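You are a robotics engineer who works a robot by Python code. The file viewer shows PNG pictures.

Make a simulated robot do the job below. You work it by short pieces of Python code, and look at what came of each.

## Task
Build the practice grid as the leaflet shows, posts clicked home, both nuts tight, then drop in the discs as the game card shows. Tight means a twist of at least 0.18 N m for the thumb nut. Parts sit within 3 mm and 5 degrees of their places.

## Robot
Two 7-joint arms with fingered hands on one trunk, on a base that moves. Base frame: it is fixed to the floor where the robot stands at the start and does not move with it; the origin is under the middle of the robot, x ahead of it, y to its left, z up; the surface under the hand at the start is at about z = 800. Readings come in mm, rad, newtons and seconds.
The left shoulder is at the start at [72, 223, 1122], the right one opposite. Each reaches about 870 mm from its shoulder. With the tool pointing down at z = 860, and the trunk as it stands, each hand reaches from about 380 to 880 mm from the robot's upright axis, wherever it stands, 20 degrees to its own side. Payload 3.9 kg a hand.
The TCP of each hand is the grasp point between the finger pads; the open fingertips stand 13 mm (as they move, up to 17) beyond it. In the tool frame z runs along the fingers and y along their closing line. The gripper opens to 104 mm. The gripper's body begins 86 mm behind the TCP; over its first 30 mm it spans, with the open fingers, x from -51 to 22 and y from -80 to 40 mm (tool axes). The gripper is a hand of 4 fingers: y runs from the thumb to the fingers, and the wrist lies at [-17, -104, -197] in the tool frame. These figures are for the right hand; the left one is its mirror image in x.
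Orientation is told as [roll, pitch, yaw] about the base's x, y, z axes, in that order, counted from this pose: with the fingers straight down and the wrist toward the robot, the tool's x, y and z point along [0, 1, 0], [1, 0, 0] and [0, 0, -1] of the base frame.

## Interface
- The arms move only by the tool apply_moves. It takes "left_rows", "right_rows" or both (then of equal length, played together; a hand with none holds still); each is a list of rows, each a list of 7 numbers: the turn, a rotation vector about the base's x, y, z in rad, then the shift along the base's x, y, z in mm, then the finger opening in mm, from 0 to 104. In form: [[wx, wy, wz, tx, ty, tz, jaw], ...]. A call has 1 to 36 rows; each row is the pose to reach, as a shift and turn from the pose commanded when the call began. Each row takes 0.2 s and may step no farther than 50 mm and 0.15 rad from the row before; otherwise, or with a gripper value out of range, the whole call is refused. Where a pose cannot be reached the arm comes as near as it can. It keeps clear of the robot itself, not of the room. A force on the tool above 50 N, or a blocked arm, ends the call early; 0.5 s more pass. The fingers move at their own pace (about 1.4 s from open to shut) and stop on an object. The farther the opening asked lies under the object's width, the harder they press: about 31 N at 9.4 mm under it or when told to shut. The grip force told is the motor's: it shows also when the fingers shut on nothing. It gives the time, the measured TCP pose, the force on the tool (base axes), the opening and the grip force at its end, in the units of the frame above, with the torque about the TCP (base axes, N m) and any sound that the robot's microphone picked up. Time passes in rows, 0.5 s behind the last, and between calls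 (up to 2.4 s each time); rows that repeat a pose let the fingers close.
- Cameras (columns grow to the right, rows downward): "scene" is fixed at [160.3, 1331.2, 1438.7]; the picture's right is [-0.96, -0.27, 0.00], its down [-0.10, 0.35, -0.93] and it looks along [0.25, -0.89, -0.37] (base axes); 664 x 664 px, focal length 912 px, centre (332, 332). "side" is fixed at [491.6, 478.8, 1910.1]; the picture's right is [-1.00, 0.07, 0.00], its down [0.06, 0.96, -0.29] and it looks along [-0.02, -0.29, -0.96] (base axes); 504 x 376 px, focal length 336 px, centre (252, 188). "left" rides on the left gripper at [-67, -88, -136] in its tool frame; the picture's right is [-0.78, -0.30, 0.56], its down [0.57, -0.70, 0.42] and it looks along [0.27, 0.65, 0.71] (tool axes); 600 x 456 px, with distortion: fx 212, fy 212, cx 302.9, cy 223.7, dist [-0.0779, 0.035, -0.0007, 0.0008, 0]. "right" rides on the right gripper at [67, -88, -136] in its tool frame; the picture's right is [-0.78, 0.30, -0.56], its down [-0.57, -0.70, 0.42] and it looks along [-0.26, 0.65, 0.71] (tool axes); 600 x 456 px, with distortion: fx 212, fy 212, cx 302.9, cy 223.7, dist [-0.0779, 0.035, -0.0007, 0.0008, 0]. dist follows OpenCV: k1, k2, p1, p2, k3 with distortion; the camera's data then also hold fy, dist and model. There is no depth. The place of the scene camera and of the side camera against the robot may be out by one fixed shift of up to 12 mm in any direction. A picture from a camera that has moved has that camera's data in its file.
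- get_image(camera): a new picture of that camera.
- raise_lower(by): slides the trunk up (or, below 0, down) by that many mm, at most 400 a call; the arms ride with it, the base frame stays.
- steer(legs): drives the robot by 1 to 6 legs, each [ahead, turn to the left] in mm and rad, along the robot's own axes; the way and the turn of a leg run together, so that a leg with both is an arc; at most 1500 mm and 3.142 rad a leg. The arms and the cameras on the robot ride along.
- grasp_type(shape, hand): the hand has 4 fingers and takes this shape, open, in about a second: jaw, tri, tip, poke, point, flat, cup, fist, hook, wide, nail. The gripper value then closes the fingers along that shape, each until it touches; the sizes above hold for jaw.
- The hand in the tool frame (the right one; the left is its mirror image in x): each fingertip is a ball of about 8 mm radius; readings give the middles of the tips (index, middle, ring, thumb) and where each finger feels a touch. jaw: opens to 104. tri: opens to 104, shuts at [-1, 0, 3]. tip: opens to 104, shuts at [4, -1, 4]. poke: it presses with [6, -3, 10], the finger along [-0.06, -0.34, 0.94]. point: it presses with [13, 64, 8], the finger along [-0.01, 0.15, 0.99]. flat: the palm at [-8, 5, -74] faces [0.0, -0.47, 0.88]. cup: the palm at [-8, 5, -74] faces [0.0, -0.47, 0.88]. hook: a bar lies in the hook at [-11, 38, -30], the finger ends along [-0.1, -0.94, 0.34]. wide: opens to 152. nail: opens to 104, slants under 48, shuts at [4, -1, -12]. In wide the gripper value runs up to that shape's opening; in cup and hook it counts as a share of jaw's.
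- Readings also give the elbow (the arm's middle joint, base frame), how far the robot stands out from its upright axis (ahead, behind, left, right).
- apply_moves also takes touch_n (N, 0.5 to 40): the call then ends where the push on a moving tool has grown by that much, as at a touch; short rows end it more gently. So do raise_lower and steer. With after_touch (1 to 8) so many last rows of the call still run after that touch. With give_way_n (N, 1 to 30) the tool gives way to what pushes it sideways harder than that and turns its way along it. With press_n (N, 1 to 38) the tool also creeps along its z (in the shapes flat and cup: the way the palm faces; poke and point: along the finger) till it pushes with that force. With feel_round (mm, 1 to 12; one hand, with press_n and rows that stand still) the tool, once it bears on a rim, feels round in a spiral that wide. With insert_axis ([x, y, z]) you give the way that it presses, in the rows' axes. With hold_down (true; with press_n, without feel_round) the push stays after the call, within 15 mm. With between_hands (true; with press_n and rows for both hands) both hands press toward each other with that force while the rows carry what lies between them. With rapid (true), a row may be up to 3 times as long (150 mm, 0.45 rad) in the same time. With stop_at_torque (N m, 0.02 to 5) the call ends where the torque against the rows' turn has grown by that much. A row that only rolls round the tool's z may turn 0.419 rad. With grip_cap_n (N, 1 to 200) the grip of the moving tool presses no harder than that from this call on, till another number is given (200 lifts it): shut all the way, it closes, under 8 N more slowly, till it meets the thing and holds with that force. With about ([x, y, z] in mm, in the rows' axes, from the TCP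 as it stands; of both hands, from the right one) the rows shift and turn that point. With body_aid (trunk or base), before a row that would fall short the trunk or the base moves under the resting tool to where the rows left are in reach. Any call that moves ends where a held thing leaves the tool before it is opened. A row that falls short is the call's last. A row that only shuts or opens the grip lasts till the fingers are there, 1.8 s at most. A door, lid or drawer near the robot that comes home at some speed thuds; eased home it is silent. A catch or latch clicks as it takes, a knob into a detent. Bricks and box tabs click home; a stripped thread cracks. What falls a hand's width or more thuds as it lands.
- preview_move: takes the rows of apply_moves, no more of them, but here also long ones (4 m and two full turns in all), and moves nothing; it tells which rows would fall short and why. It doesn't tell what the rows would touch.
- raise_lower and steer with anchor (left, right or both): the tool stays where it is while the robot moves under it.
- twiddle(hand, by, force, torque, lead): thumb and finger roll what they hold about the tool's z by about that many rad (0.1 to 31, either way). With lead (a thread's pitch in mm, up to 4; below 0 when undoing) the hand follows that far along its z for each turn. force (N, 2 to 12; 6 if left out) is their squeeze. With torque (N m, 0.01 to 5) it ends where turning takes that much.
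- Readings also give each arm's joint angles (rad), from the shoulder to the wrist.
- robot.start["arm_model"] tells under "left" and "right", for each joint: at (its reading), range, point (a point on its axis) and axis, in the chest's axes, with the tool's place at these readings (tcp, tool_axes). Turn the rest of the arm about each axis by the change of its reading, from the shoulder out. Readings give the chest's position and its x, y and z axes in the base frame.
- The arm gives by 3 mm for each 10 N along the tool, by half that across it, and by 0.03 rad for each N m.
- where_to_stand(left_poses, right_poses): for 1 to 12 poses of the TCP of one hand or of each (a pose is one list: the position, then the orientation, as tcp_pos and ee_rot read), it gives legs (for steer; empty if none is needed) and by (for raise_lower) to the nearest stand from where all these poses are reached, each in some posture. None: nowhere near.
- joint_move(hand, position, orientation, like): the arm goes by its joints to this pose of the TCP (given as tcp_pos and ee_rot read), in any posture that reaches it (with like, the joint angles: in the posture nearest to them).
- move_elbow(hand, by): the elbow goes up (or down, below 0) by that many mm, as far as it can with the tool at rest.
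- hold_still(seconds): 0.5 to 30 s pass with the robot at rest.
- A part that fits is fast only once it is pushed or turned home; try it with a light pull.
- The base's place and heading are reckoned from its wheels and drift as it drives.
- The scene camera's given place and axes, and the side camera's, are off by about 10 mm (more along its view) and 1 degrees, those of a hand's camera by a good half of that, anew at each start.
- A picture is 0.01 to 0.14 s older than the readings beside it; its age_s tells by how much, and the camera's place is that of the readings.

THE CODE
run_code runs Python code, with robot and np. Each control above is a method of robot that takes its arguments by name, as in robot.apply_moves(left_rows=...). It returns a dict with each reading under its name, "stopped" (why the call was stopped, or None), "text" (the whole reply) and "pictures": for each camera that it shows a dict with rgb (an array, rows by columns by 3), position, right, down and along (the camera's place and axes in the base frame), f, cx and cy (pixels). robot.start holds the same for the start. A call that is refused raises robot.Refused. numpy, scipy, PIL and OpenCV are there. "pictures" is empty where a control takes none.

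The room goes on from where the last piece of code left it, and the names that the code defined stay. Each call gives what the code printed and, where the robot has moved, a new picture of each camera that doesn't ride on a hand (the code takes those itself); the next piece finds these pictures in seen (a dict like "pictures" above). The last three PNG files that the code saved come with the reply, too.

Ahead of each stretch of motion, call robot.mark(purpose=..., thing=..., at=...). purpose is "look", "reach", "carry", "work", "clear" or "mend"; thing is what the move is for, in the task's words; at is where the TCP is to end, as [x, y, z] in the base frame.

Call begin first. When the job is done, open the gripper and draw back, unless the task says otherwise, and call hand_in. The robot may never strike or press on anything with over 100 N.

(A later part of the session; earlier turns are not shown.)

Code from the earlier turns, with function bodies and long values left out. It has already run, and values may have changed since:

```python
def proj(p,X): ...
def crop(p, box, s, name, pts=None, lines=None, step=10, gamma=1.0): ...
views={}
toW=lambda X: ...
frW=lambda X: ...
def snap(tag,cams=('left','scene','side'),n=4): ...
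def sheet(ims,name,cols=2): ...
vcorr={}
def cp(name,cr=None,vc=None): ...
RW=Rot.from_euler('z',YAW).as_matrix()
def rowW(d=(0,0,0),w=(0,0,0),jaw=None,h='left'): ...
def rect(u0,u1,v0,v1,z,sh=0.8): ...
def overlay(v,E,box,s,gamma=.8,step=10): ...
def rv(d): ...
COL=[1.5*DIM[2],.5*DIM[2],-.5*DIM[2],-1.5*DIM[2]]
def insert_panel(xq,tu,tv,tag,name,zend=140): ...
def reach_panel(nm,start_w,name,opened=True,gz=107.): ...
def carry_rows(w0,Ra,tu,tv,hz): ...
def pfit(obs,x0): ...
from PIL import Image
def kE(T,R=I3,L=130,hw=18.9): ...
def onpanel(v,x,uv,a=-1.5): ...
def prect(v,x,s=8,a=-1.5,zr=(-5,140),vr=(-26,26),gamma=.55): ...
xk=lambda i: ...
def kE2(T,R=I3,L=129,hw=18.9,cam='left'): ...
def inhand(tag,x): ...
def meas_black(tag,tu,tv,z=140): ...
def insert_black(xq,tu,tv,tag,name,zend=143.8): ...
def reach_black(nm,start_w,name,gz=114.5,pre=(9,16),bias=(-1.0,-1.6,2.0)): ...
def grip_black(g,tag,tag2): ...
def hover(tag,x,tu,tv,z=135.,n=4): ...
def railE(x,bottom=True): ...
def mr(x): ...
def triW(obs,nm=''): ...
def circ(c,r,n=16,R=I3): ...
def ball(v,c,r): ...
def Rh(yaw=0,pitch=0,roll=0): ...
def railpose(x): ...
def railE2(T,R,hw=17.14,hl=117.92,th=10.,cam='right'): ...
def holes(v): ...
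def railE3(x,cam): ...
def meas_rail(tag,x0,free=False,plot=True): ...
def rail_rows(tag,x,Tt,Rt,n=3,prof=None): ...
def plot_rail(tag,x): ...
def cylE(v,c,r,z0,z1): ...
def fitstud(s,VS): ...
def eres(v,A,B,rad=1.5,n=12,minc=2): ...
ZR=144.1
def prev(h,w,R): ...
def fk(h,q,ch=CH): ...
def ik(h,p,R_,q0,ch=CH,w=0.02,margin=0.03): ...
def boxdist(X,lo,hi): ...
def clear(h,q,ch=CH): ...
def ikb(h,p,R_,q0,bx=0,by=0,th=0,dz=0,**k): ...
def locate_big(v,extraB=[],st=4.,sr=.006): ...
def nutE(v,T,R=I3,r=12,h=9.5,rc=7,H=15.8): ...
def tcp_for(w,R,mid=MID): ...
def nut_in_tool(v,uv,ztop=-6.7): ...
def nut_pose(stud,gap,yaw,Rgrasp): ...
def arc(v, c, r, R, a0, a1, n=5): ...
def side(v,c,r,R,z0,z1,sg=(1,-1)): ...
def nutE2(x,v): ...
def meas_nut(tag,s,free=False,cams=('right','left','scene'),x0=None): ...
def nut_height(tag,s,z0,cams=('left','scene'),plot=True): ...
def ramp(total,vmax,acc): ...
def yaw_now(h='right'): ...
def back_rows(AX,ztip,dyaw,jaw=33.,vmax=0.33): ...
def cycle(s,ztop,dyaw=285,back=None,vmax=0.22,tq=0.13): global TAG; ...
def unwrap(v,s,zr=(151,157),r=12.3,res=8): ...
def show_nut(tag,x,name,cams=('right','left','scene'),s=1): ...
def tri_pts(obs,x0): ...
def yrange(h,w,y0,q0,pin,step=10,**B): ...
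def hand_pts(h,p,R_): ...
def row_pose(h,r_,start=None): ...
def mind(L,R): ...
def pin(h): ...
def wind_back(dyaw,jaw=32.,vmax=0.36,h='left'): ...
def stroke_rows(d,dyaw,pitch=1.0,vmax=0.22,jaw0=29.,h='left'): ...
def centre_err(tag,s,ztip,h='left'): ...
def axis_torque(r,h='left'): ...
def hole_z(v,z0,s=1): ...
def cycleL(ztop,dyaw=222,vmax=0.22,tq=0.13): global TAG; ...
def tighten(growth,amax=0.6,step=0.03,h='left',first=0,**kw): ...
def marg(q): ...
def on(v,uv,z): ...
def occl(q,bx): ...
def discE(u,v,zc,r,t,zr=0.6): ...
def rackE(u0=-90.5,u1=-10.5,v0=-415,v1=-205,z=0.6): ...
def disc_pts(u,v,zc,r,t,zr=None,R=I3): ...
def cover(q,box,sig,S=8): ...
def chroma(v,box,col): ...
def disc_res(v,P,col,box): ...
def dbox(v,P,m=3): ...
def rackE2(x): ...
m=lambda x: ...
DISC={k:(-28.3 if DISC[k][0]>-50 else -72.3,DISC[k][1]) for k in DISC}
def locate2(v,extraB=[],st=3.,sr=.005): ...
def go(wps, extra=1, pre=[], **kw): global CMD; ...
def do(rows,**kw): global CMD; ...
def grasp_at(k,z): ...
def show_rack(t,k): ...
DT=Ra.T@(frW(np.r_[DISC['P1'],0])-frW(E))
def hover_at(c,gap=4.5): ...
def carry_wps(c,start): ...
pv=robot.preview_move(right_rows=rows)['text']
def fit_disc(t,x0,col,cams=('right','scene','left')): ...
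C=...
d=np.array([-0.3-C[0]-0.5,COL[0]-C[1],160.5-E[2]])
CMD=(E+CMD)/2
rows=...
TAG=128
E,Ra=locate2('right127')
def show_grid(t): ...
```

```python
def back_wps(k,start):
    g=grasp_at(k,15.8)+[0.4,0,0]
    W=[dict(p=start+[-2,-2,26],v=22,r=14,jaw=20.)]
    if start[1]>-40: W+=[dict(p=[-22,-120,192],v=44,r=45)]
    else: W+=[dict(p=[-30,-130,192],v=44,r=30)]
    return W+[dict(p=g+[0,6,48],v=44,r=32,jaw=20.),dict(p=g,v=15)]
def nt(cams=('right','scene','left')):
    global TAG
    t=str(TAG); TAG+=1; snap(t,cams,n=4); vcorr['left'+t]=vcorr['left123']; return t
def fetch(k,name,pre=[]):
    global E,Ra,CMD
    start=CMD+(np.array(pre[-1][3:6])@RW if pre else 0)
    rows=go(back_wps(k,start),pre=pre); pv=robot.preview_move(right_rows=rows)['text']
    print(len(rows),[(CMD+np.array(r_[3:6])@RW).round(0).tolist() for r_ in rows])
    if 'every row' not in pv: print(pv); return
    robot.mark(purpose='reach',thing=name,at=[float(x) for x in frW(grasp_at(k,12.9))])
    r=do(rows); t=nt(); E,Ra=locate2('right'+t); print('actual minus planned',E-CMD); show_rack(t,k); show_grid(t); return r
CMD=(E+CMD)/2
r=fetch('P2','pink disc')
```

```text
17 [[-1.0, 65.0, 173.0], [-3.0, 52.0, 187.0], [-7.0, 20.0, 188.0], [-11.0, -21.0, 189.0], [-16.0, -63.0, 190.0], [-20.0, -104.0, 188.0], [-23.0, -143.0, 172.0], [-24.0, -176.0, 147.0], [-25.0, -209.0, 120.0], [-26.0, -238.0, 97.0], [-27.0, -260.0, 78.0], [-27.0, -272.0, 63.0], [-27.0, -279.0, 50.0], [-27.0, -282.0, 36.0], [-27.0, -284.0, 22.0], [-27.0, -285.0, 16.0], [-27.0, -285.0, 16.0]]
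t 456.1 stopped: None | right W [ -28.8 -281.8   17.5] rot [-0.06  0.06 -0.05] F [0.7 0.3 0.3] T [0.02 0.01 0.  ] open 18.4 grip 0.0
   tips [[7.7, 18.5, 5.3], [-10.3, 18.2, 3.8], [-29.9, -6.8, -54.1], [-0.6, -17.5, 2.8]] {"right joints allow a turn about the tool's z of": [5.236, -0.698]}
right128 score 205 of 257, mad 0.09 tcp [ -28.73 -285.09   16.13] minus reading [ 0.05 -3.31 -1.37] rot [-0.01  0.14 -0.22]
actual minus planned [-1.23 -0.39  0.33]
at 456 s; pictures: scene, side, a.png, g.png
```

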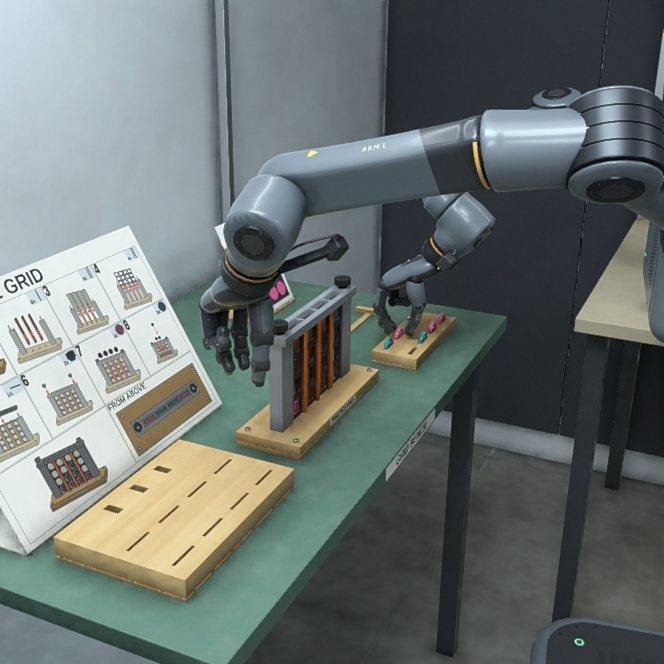

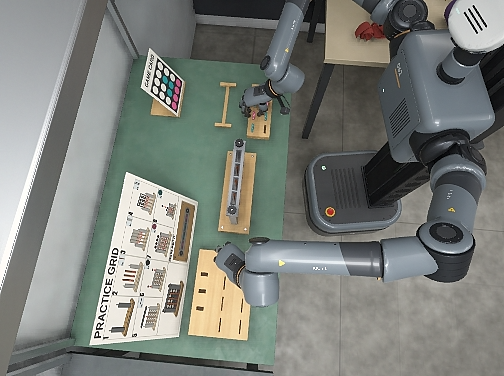

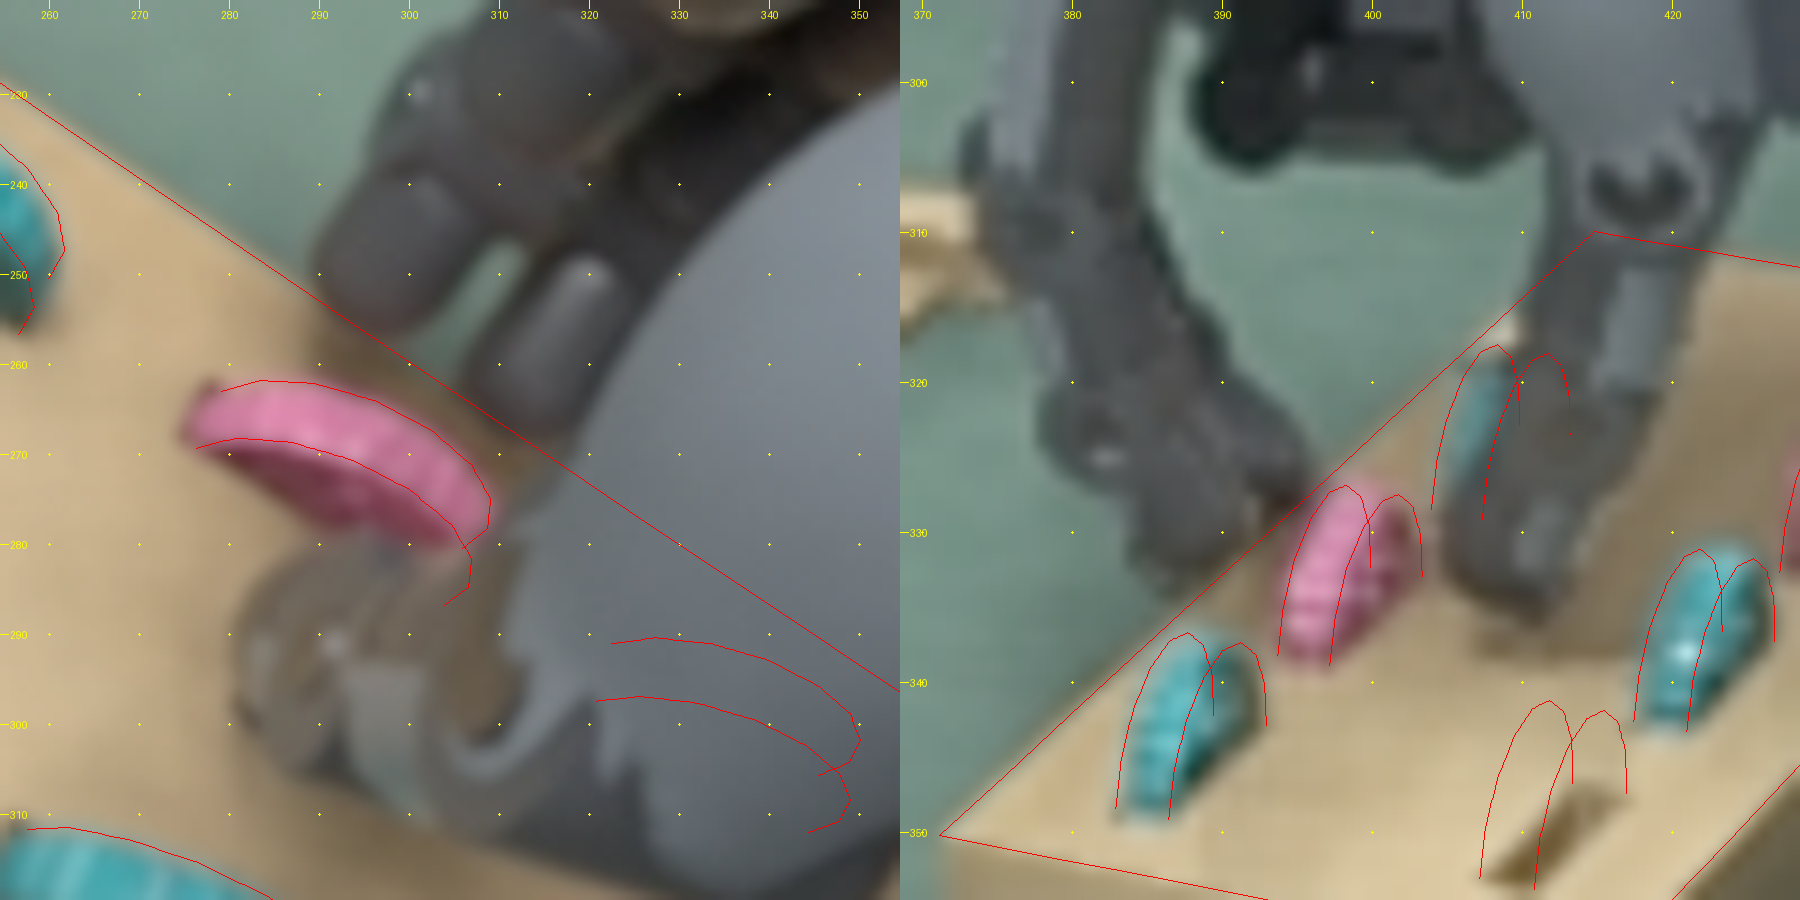

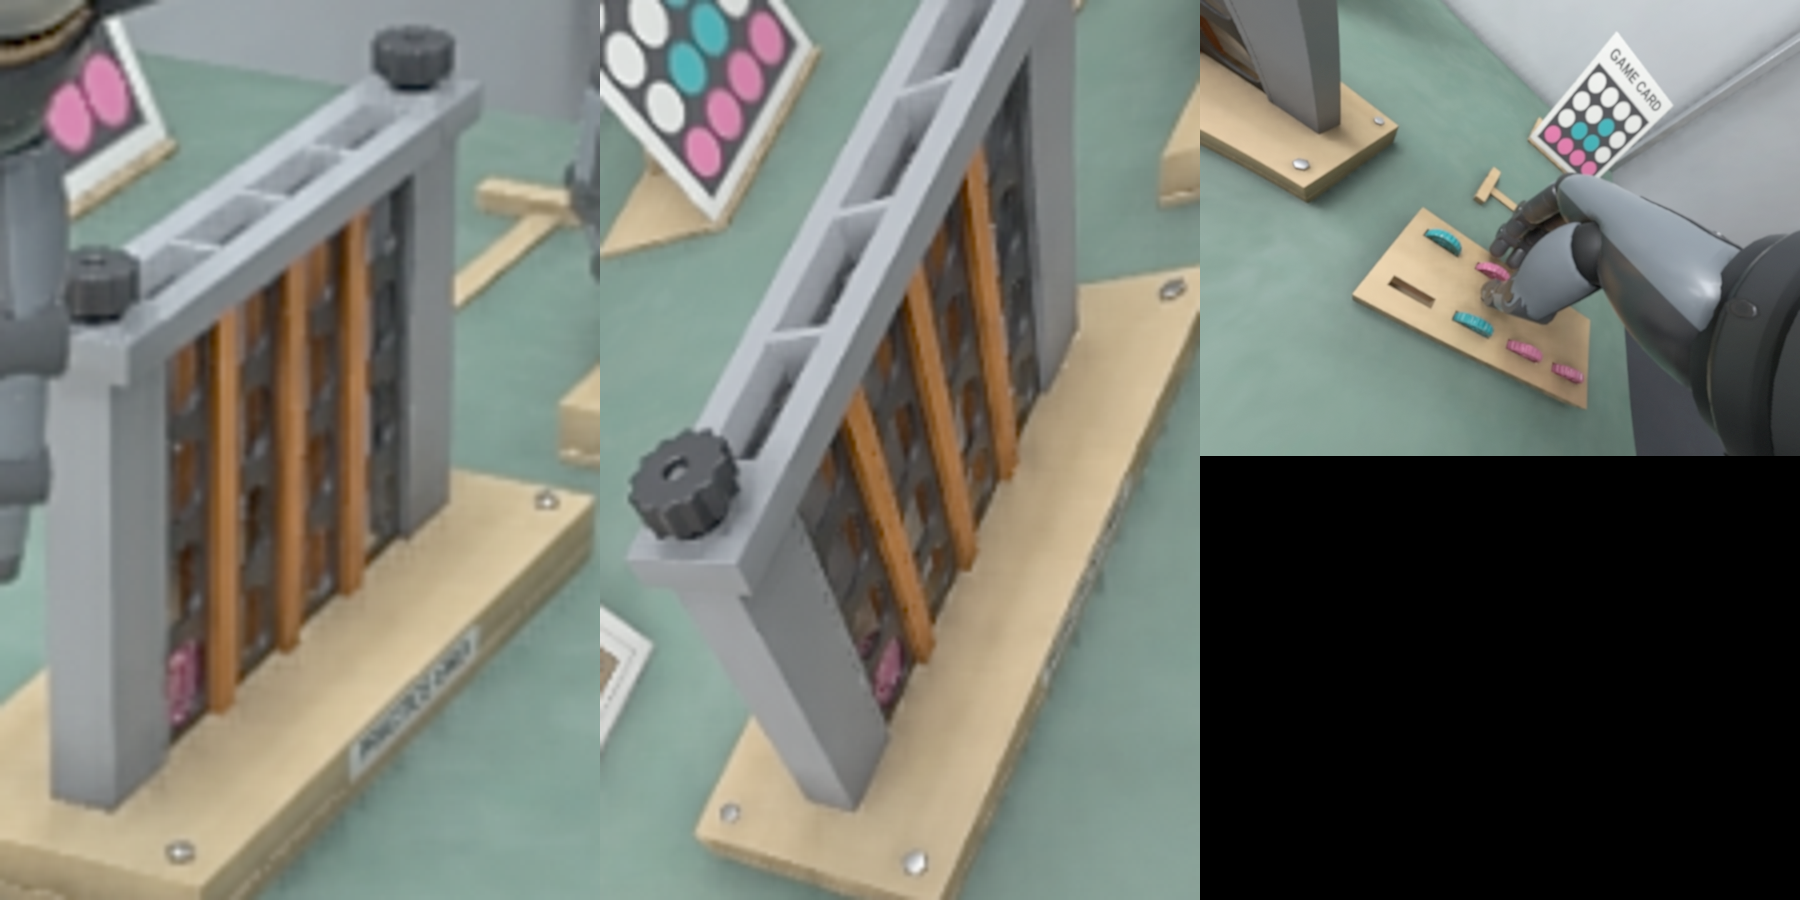

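```python
def grasp_at(k,z): return np.array([DISC[k][0],DISC[k][1]+1.3,z])
def take(k,c,name):
    global E,Ra,CMD,DT,C
    CMD=0.65*E+0.35*CMD; d=grasp_at(k,12.9)-CMD; print('settle',d)
    if np.abs(d).max()>6: print('too far'); return
    r=do([rowW(d,jaw=13.,h='right'),rowW(d,jaw=0.,h='right')],grip_cap_n=8)
    tc=r.get('right_touch') or [None]*4
    t=nt(('right','scene')); E,Ra=locate2('right'+t); print('actual minus planned',E-CMD)
    if r['stopped'] or tc[3] is None or tc[0] is None or tc[1] is None or E[2]>14.8: print('CHECK GRIP'); show_rack(t,k); return
    DT=Ra.T@(frW(np.r_[DISC[k],0])-frW(E)); DT[1]=0.5*DT[1]+0.1; print('disc in tool',DT)
    CMD=(E+CMD)/2
    rows=go(carry_wps(c,CMD)); pv=robot.preview_move(right_rows=rows)['text']
    print(len(rows),[(CMD+np.array(r_[3:6])@RW).round(0).tolist() for r_ in rows])
    if 'every row' not in pv: print(pv); return
    robot.mark(purpose='carry',thing=name,at=[float(x) for x in frW(hover_at(c,-12))])
    r=do(rows); t=nt(); E,Ra=locate2('right'+t); print('actual minus planned',E-CMD); C=toW(frW(E)+Ra@DT); print('disc centre',C,'slot',COL[c])
    fit_disc(t,np.r_[C,0,0],k[0]); return r
r=take('P2',1,'pink disc')
```

```text
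settle [-0.    0.15 -3.11]
t 457.6 stopped: None | right W [ -28.4 -283.1   13. ] rot [-0.06  0.06 -0.05] F [ 0.2  0.2 -0.1] T [-0.02 -0.01  0.  ] open 3.8 grip 7.7
   tips [[8.1, 9.6, 3.7], [-10.6, 7.3, 4.0], [-29.8, -7.4, -55.0], [-0.4, -10.1, 3.0]] {'right_touch': [[8.2, 3.2, 3.8], [-11.6, 2.3, 4.2], None, [0.1, -3.6, 1.9]], "right joints allow a turn about the tool's z of": [5.236, -0.698]}
right129 score 205 of 250, mad 0.07 tcp [ -27.86 -286.31   13.17] minus reading [ 0.59 -3.18  0.17] rot [-0.04  0.12 -0.23]
actual minus planned [ 0.44 -1.51  0.27]
disc in tool [ 0.22 -0.11 13.17]
16 [[-28.0, -286.0, 23.0], [-28.0, -285.0, 35.0], [-28.0, -283.0, 52.0], [-29.0, -273.0, 82.0], [-31.0, -243.0, 109.0], [-34.0, -208.0, 135.0], [-38.0, -172.0, 161.0], [-39.0, -136.0, 184.0], [-33.0, -97.0, 195.0], [-23.0, -59.0, 197.0], [-14.0, -27.0, 198.0], [-7.0, -4.0, 197.0], [-4.0, 9.0, 192.0], [-1.0, 18.0, 183.0], [-0.0, 22.0, 177.0], [-0.0, 22.0, 177.0]]
t 461.1 stopped: None | right W [  0.9  22.6 179.1] rot [-0.11  0.06 -0.05] F [-0.7 -0.2  0.2] T [ 0.    0.04 -0.02] open 3.8 grip 7.8
   tips [[8.5, 9.7, 3.3], [-10.6, 7.3, 4.0], [-29.9, -3.6, -64.0], [-0.4, -10.1, 3.0]] {'right_touch': [[8.0, 2.9, 3.4], [-10.7, 1.5, 4.0], None, [0.6, -3.3, 3.3]], "right joints allow a turn about the tool's z of": [0.524, -1.047]}
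right130 score 270 of 350, mad 0.11 tcp [  0.75  20.81 177.55] minus reading [-0.12 -1.76 -1.55] rot [-0.01  0.07 -0.21]
actual minus planned [ 0.94 -0.85  0.77]
disc centre [  0.63  21.03 164.37] slot 21.879722836552087
at 461 s; pictures: scene, side, a.png
```

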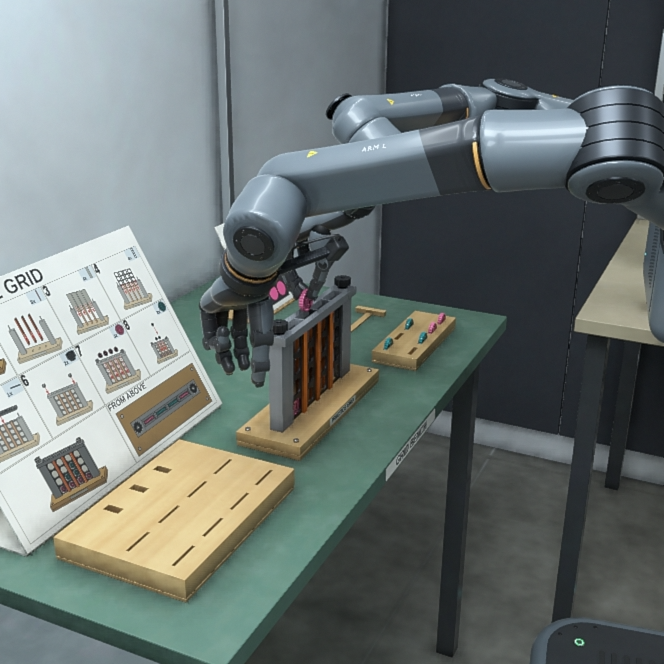

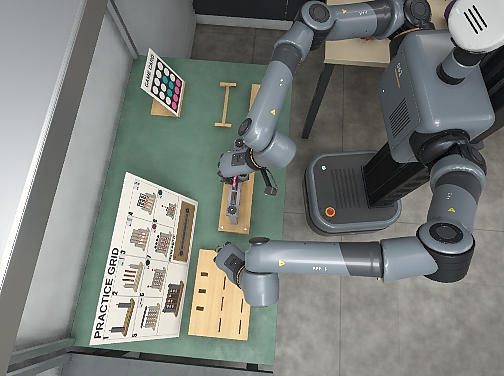

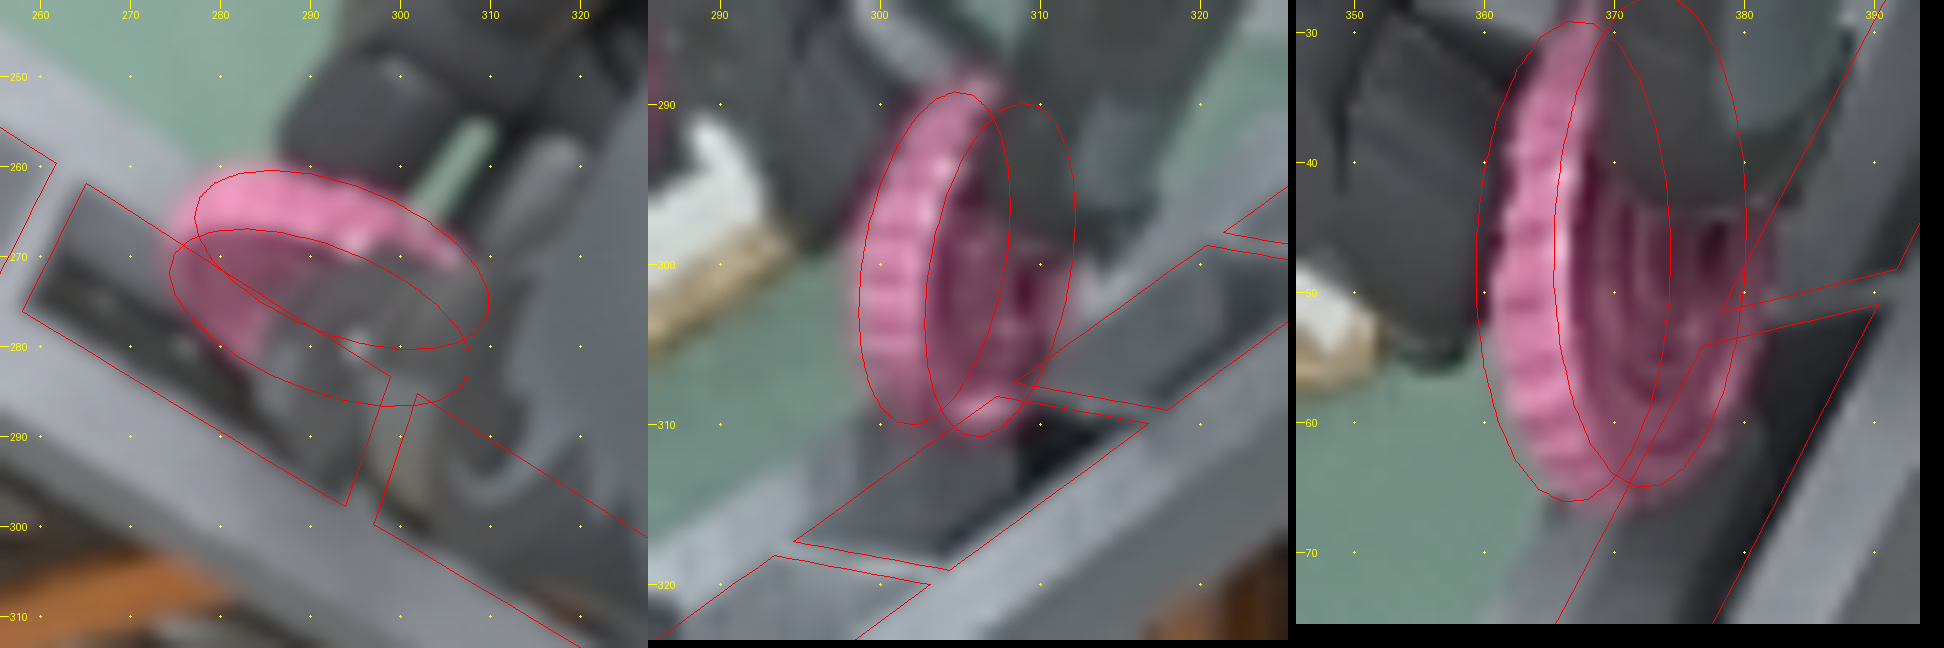

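```python
def drop(c):
    global E,Ra,CMD
    CMD=0.7*E+0.3*CMD; Cc=C+(CMD-E); d=np.array([-0.3-Cc[0],COL[c]-Cc[1],160.6-CMD[2]]); print('lower',d)
    rows=[rowW(d*[.8,.8,.25],h='right'),rowW(d*[1,1,.55],h='right'),rowW(d*[1,1,.85],h='right'),rowW(d,h='right'),rowW(d,jaw=20.,h='right')]
    r=do(rows,touch_n=2.5); t=nt(); E,Ra=locate2('right'+t); print('actual minus planned',E-CMD,'heard',r.get('heard'))
    ok=not r['stopped'] and not any(r.get('right_touch') or []) and r.get('heard')
    if not ok: show_grid(t)
    CMD=(E+CMD)/2; return ok
if drop(1): r=fetch('P3','pink disc')
```

```text
lower [ -0.65   0.6  -16.71]
t 463.3 stopped: None | right W [  0.5  25.  162.1] rot [-0.06  0.06 -0.05] F [-0.9  1.5  0.6] T [ 0.02 -0.02 -0.01] open 18.8 grip 0.1
   tips [[7.6, 18.2, 3.7], [-10.9, 18.2, 3.2], [-30.3, -6.9, -55.1], [-0.5, -18.6, 2.5]] {"right joints allow a turn about the tool's z of": [0.524, -1.047], 'heard': 'thud'}
right131 score 274 of 346, mad 0.12 tcp [  0.48  23.23 161.54] minus reading [ 0.02 -1.8  -0.56] rot [ 0.02  0.06 -0.22]
actual minus planned [0.66 1.57 0.94] heard thud
17 [[-1.0, 22.0, 173.0], [-4.0, 9.0, 187.0], [-8.0, -24.0, 189.0], [-14.0, -65.0, 190.0], [-20.0, -106.0, 188.0], [-28.0, -145.0, 176.0], [-37.0, -181.0, 155.0], [-45.0, -216.0, 133.0], [-53.0, -251.0, 112.0], [-61.0, -283.0, 92.0], [-67.0, -307.0, 77.0], [-70.0, -322.0, 62.0], [-71.0, -328.0, 50.0], [-72.0, -332.0, 36.0], [-72.0, -334.0, 22.0], [-72.0, -335.0, 16.0], [-72.0, -335.0, 16.0]]
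t 467.0 stopped: None | right W [ -72.6 -335.2   17.2] rot [-0.06  0.06 -0.05] F [ 1.1 -0.3  0.4] T [ 0.01 -0.02  0.  ] open 19.3 grip 0.1
   tips [[7.6, 18.2, 3.7], [-10.9, 18.2, 3.2], [-30.3, -6.9, -55.1], [-0.5, -18.6, 2.5]] {"right joints allow a turn about the tool's z of": [5.236, -0.698]}
right132 score 140 of 166, mad 0.08 tcp [ -72.7  -336.96   15.43] minus reading [-0.06 -1.79 -1.77] rot [ 0.04  0.1  -0.17]
actual minus planned [-0.8  -2.16 -0.37]
at 467 s; pictures: scene, side, a.png, g.png
```

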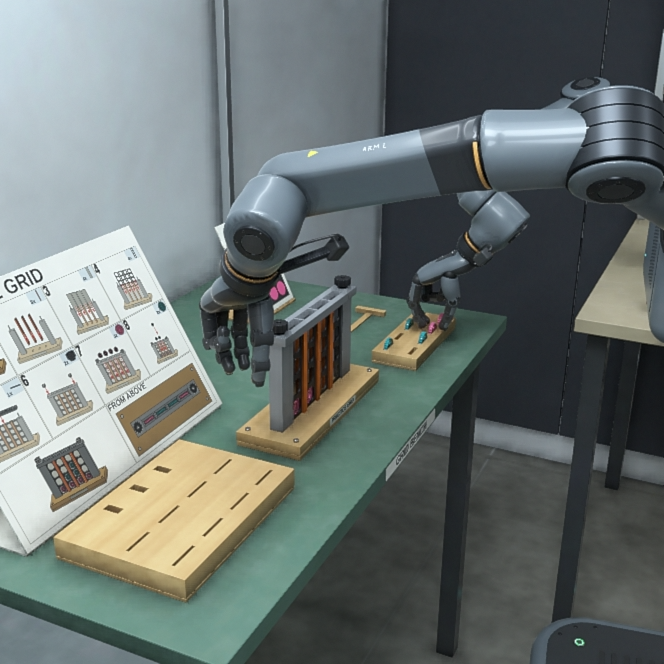

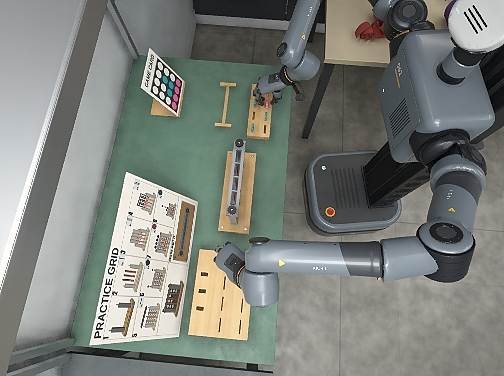

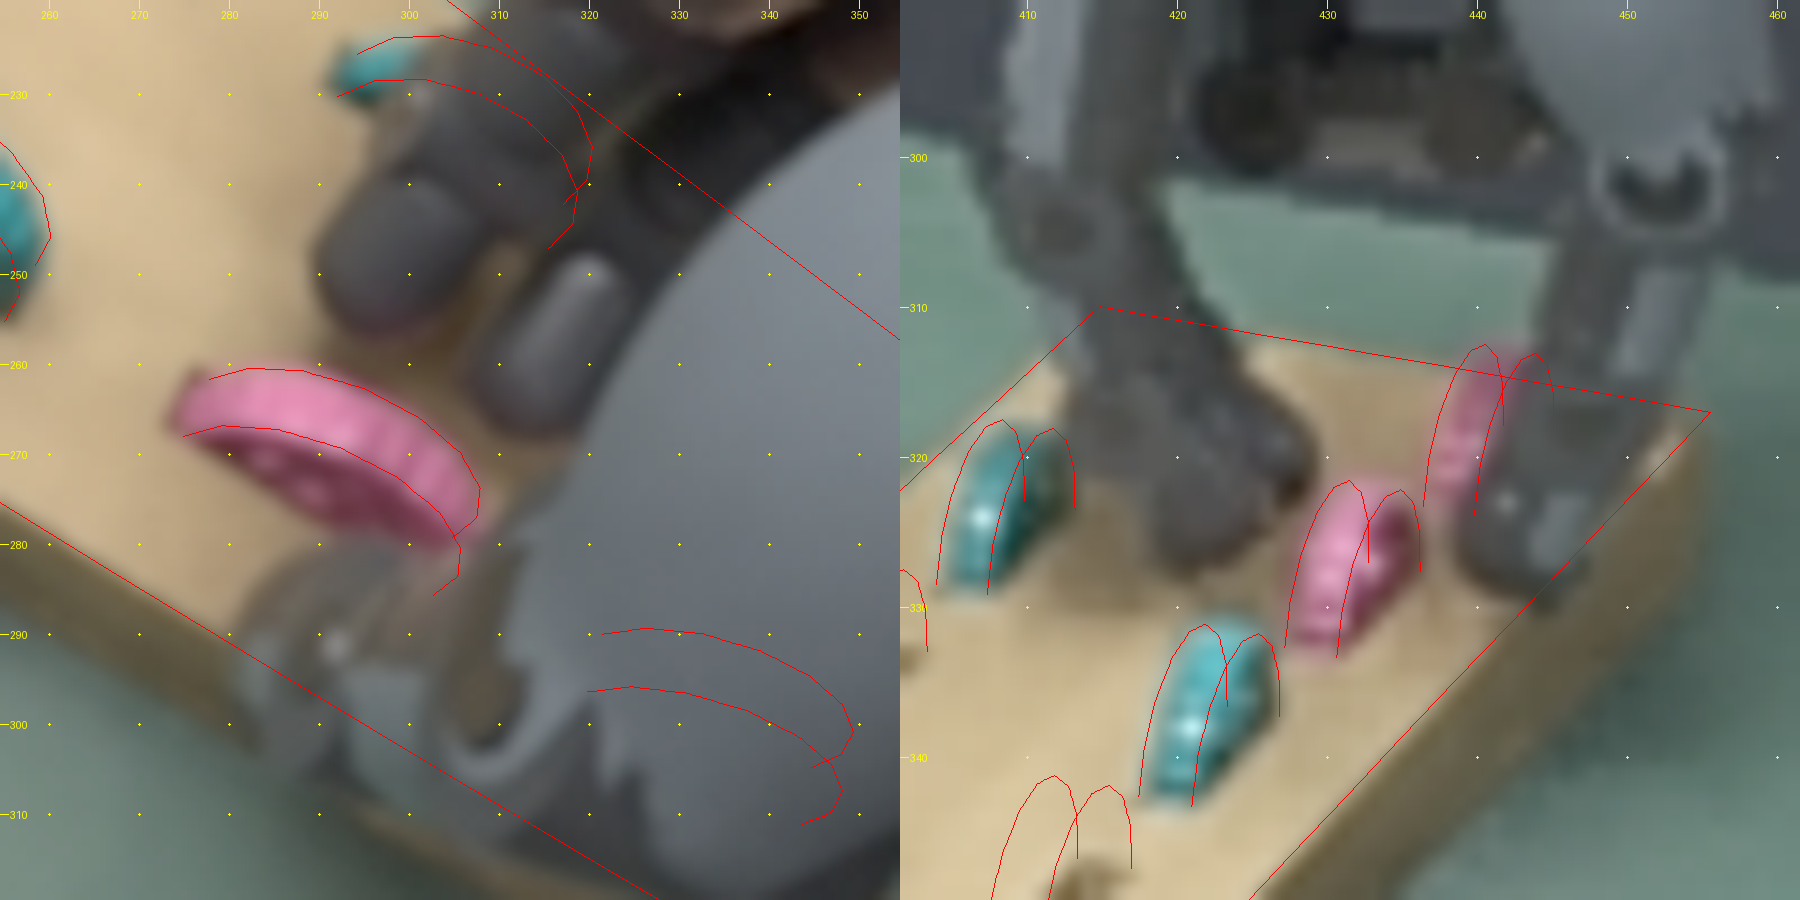

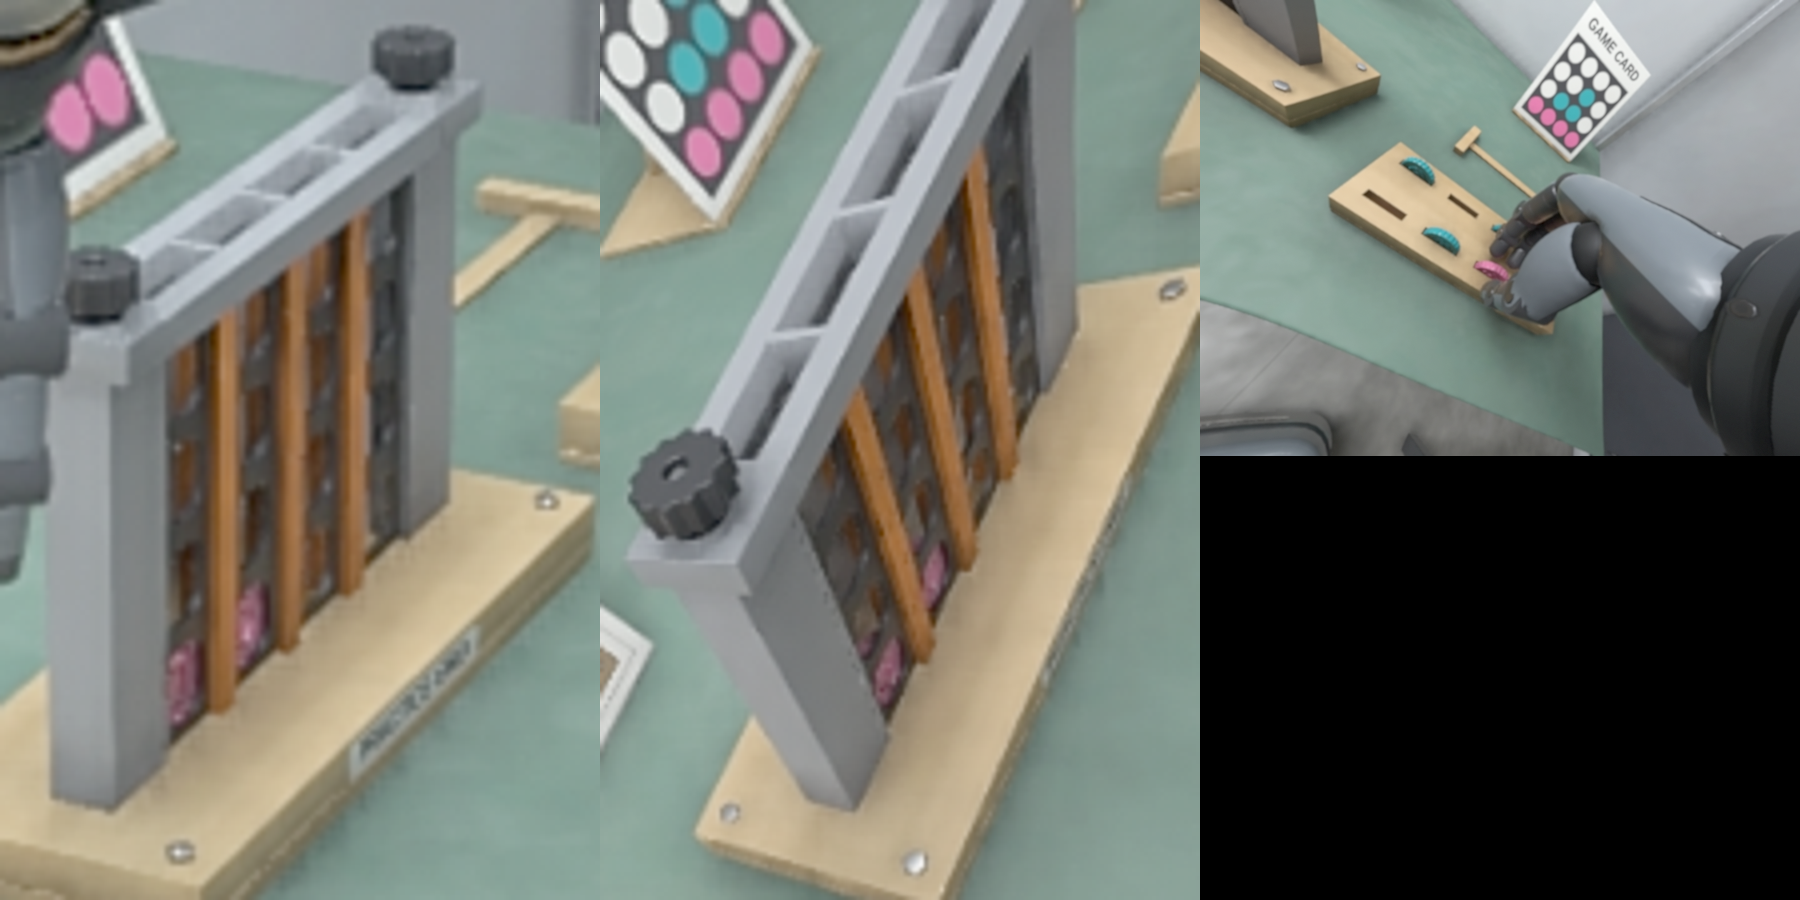

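```python
r=take('P3',2,'pink disc')
```

```text
settle [ 0.12  1.4  -2.66]
t 468.4 stopped: None | right W [ -71.2 -332.3   13.7] rot [-0.06  0.06 -0.16] F [1.  0.3 0. ] T [ 0.02 -0.04  0.02] open 2.6 grip 8.0
   tips [[8.2, 9.6, 3.6], [-11.0, 9.3, 4.0], [-29.8, -6.9, -56.1], [-1.0, -9.9, 3.1]] {'right_touch': [[6.9, 2.8, 4.2], [-11.2, 3.5, 4.3], None, [0.3, -3.7, 2.6]], "right joints allow a turn about the tool's z of": [5.236, -0.698]}
right133 score 139 of 166, mad 0.09 tcp [ -72.83 -333.82   13.11] minus reading [-1.64 -1.53 -0.59] rot [ 0.04  0.06 -0.2 ]
actual minus planned [-0.53  0.98  0.21]
disc in tool [-2.29  0.37 13.11]
16 [[-73.0, -334.0, 23.0], [-73.0, -334.0, 35.0], [-73.0, -332.0, 53.0], [-72.0, -321.0, 81.0], [-67.0, -287.0, 105.0], [-61.0, -250.0, 126.0], [-55.0, -212.0, 147.0], [-49.0, -174.0, 168.0], [-42.0, -135.0, 187.0], [-31.0, -98.0, 196.0], [-18.0, -67.0, 198.0], [-9.0, -45.0, 197.0], [-5.0, -32.0, 191.0], [-2.0, -23.0, 182.0], [-1.0, -20.0, 177.0], [-1.0, -20.0, 177.0]]
t 471.8 stopped: None | right W [ -0.5 -16.6 176.4] rot [-0.11  0.06 -0.16] F [-0.1  1.1  0. ] T [-0.05 -0.02  0.02] open 2.7 grip 8.1
   tips [[8.2, 9.6, 3.6], [-11.0, 9.3, 4.0], [-30.2, -4.3, -64.8], [0.4, -9.2, 1.9]] {'right_touch': [[7.9, 4.0, 3.7], [-11.2, 3.1, 3.8], None, [-0.4, -2.5, 2.9]], "right joints allow a turn about the tool's z of": [1.047, -1.047]}
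right134 score 261 of 347, mad 0.13 tcp [  0.07 -17.93 175.97] minus reading [ 0.61 -1.34 -0.43] rot [ 0.01  0.13 -0.23]
actual minus planned [ 0.74  1.66 -0.74]
disc centre [  0.4  -20.22 162.86] slot -21.879722836552087
at 472 s; pictures: scene, side, a.png
```

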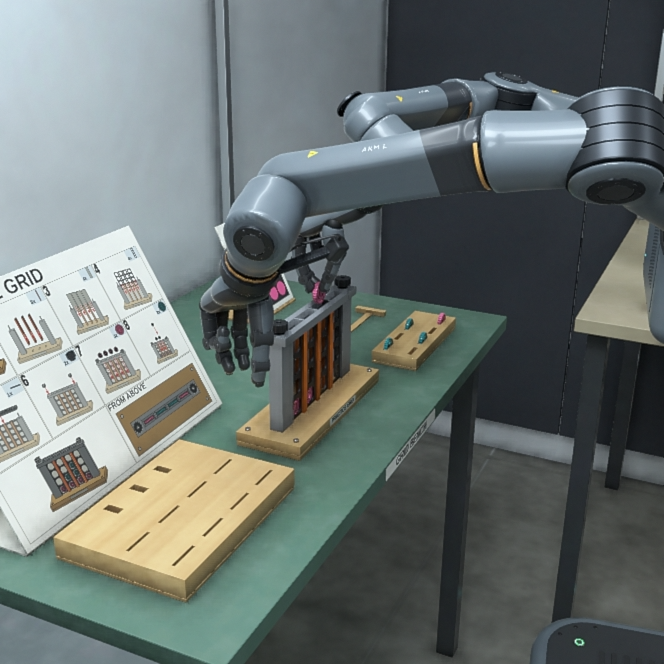

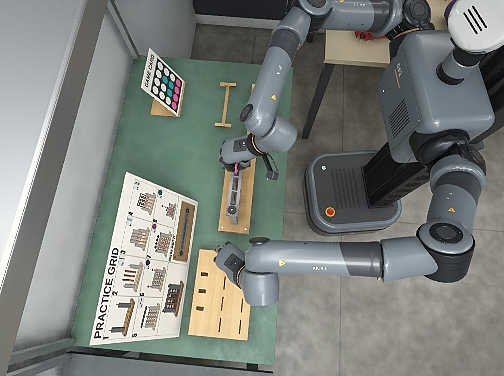

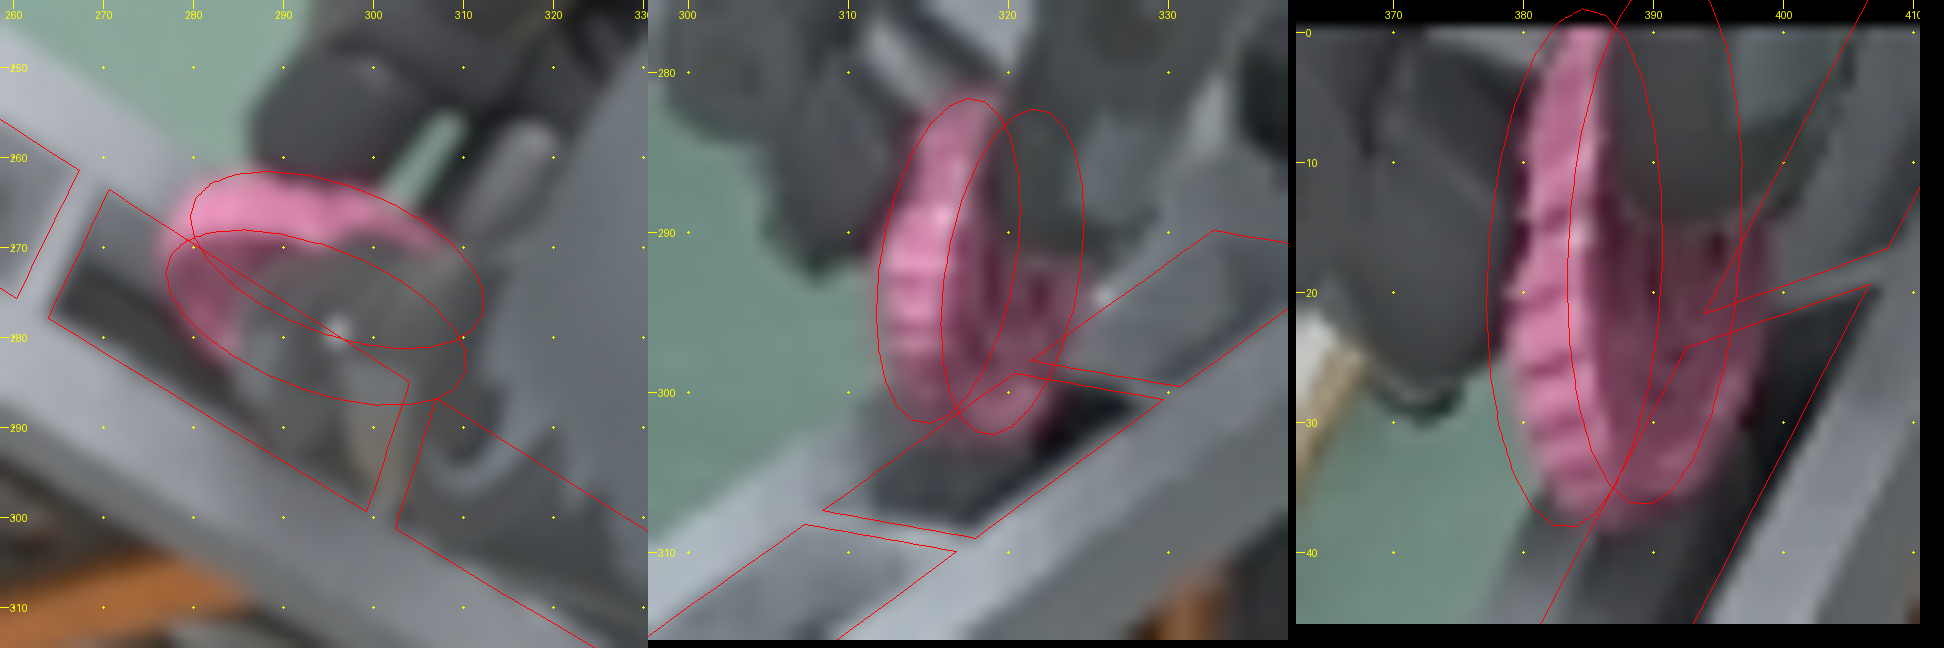

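```python
C=C+[-0.3,0.5,0]
if drop(2): r=fetch('P4','pink disc')
```

```text
lower [ -0.18  -1.66 -15.59]
t 474.0 stopped: None | right W [ -0.3 -18.9 161.2] rot [-0.06  0.06 -0.05] F [ 0.1  0.9 -0.2] T [ 0.04  0.03 -0.01] open 18.9 grip 0.1
   tips [[7.7, 17.8, 3.7], [-11.0, 18.3, 3.8], [-30.1, -7.3, -55.4], [-0.4, -17.6, 3.0]] {"right joints allow a turn about the tool's z of": [1.047, -1.047], 'heard': 'thud'}
right135 score 266 of 356, mad 0.14 tcp [  0.36 -20.86 161.37] minus reading [ 0.63 -1.98  0.17] rot [ 0.06  0.08 -0.18]
actual minus planned [ 0.7  -0.77  0.77] heard thud
17 [[-1.0, -21.0, 173.0], [-4.0, -34.0, 187.0], [-11.0, -66.0, 189.0], [-19.0, -107.0, 189.0], [-27.0, -147.0, 178.0], [-34.0, -184.0, 160.0], [-41.0, -221.0, 142.0], [-49.0, -258.0, 124.0], [-56.0, -295.0, 105.0], [-62.0, -329.0, 88.0], [-67.0, -355.0, 75.0], [-70.0, -371.0, 62.0], [-71.0, -378.0, 50.0], [-72.0, -382.0, 36.0], [-72.0, -384.0, 22.0], [-72.0, -385.0, 16.0], [-72.0, -385.0, 16.0]]
t 477.7 stopped: None | right W [ -71.2 -381.4   15.7] rot [-0.06  0.06 -0.05] F [-0.2 -0.5 -0.2] T [-0.    0.02 -0.01] open 19.4 grip 0.0
   tips [[7.7, 17.8, 3.7], [-11.0, 18.3, 3.8], [-29.8, -6.5, -53.8], [-0.4, -17.6, 3.0]] {"right joints allow a turn about the tool's z of": [5.411, -0.524]}
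right136 score 103 of 106, mad 0.04 tcp [ -72.97 -384.01   14.07] minus reading [-1.82 -2.57 -1.63] rot [ 0.19  0.08 -0.17]
actual minus planned [-1.07  0.79 -1.73]
at 478 s; pictures: scene, side, a.png, g.png
```

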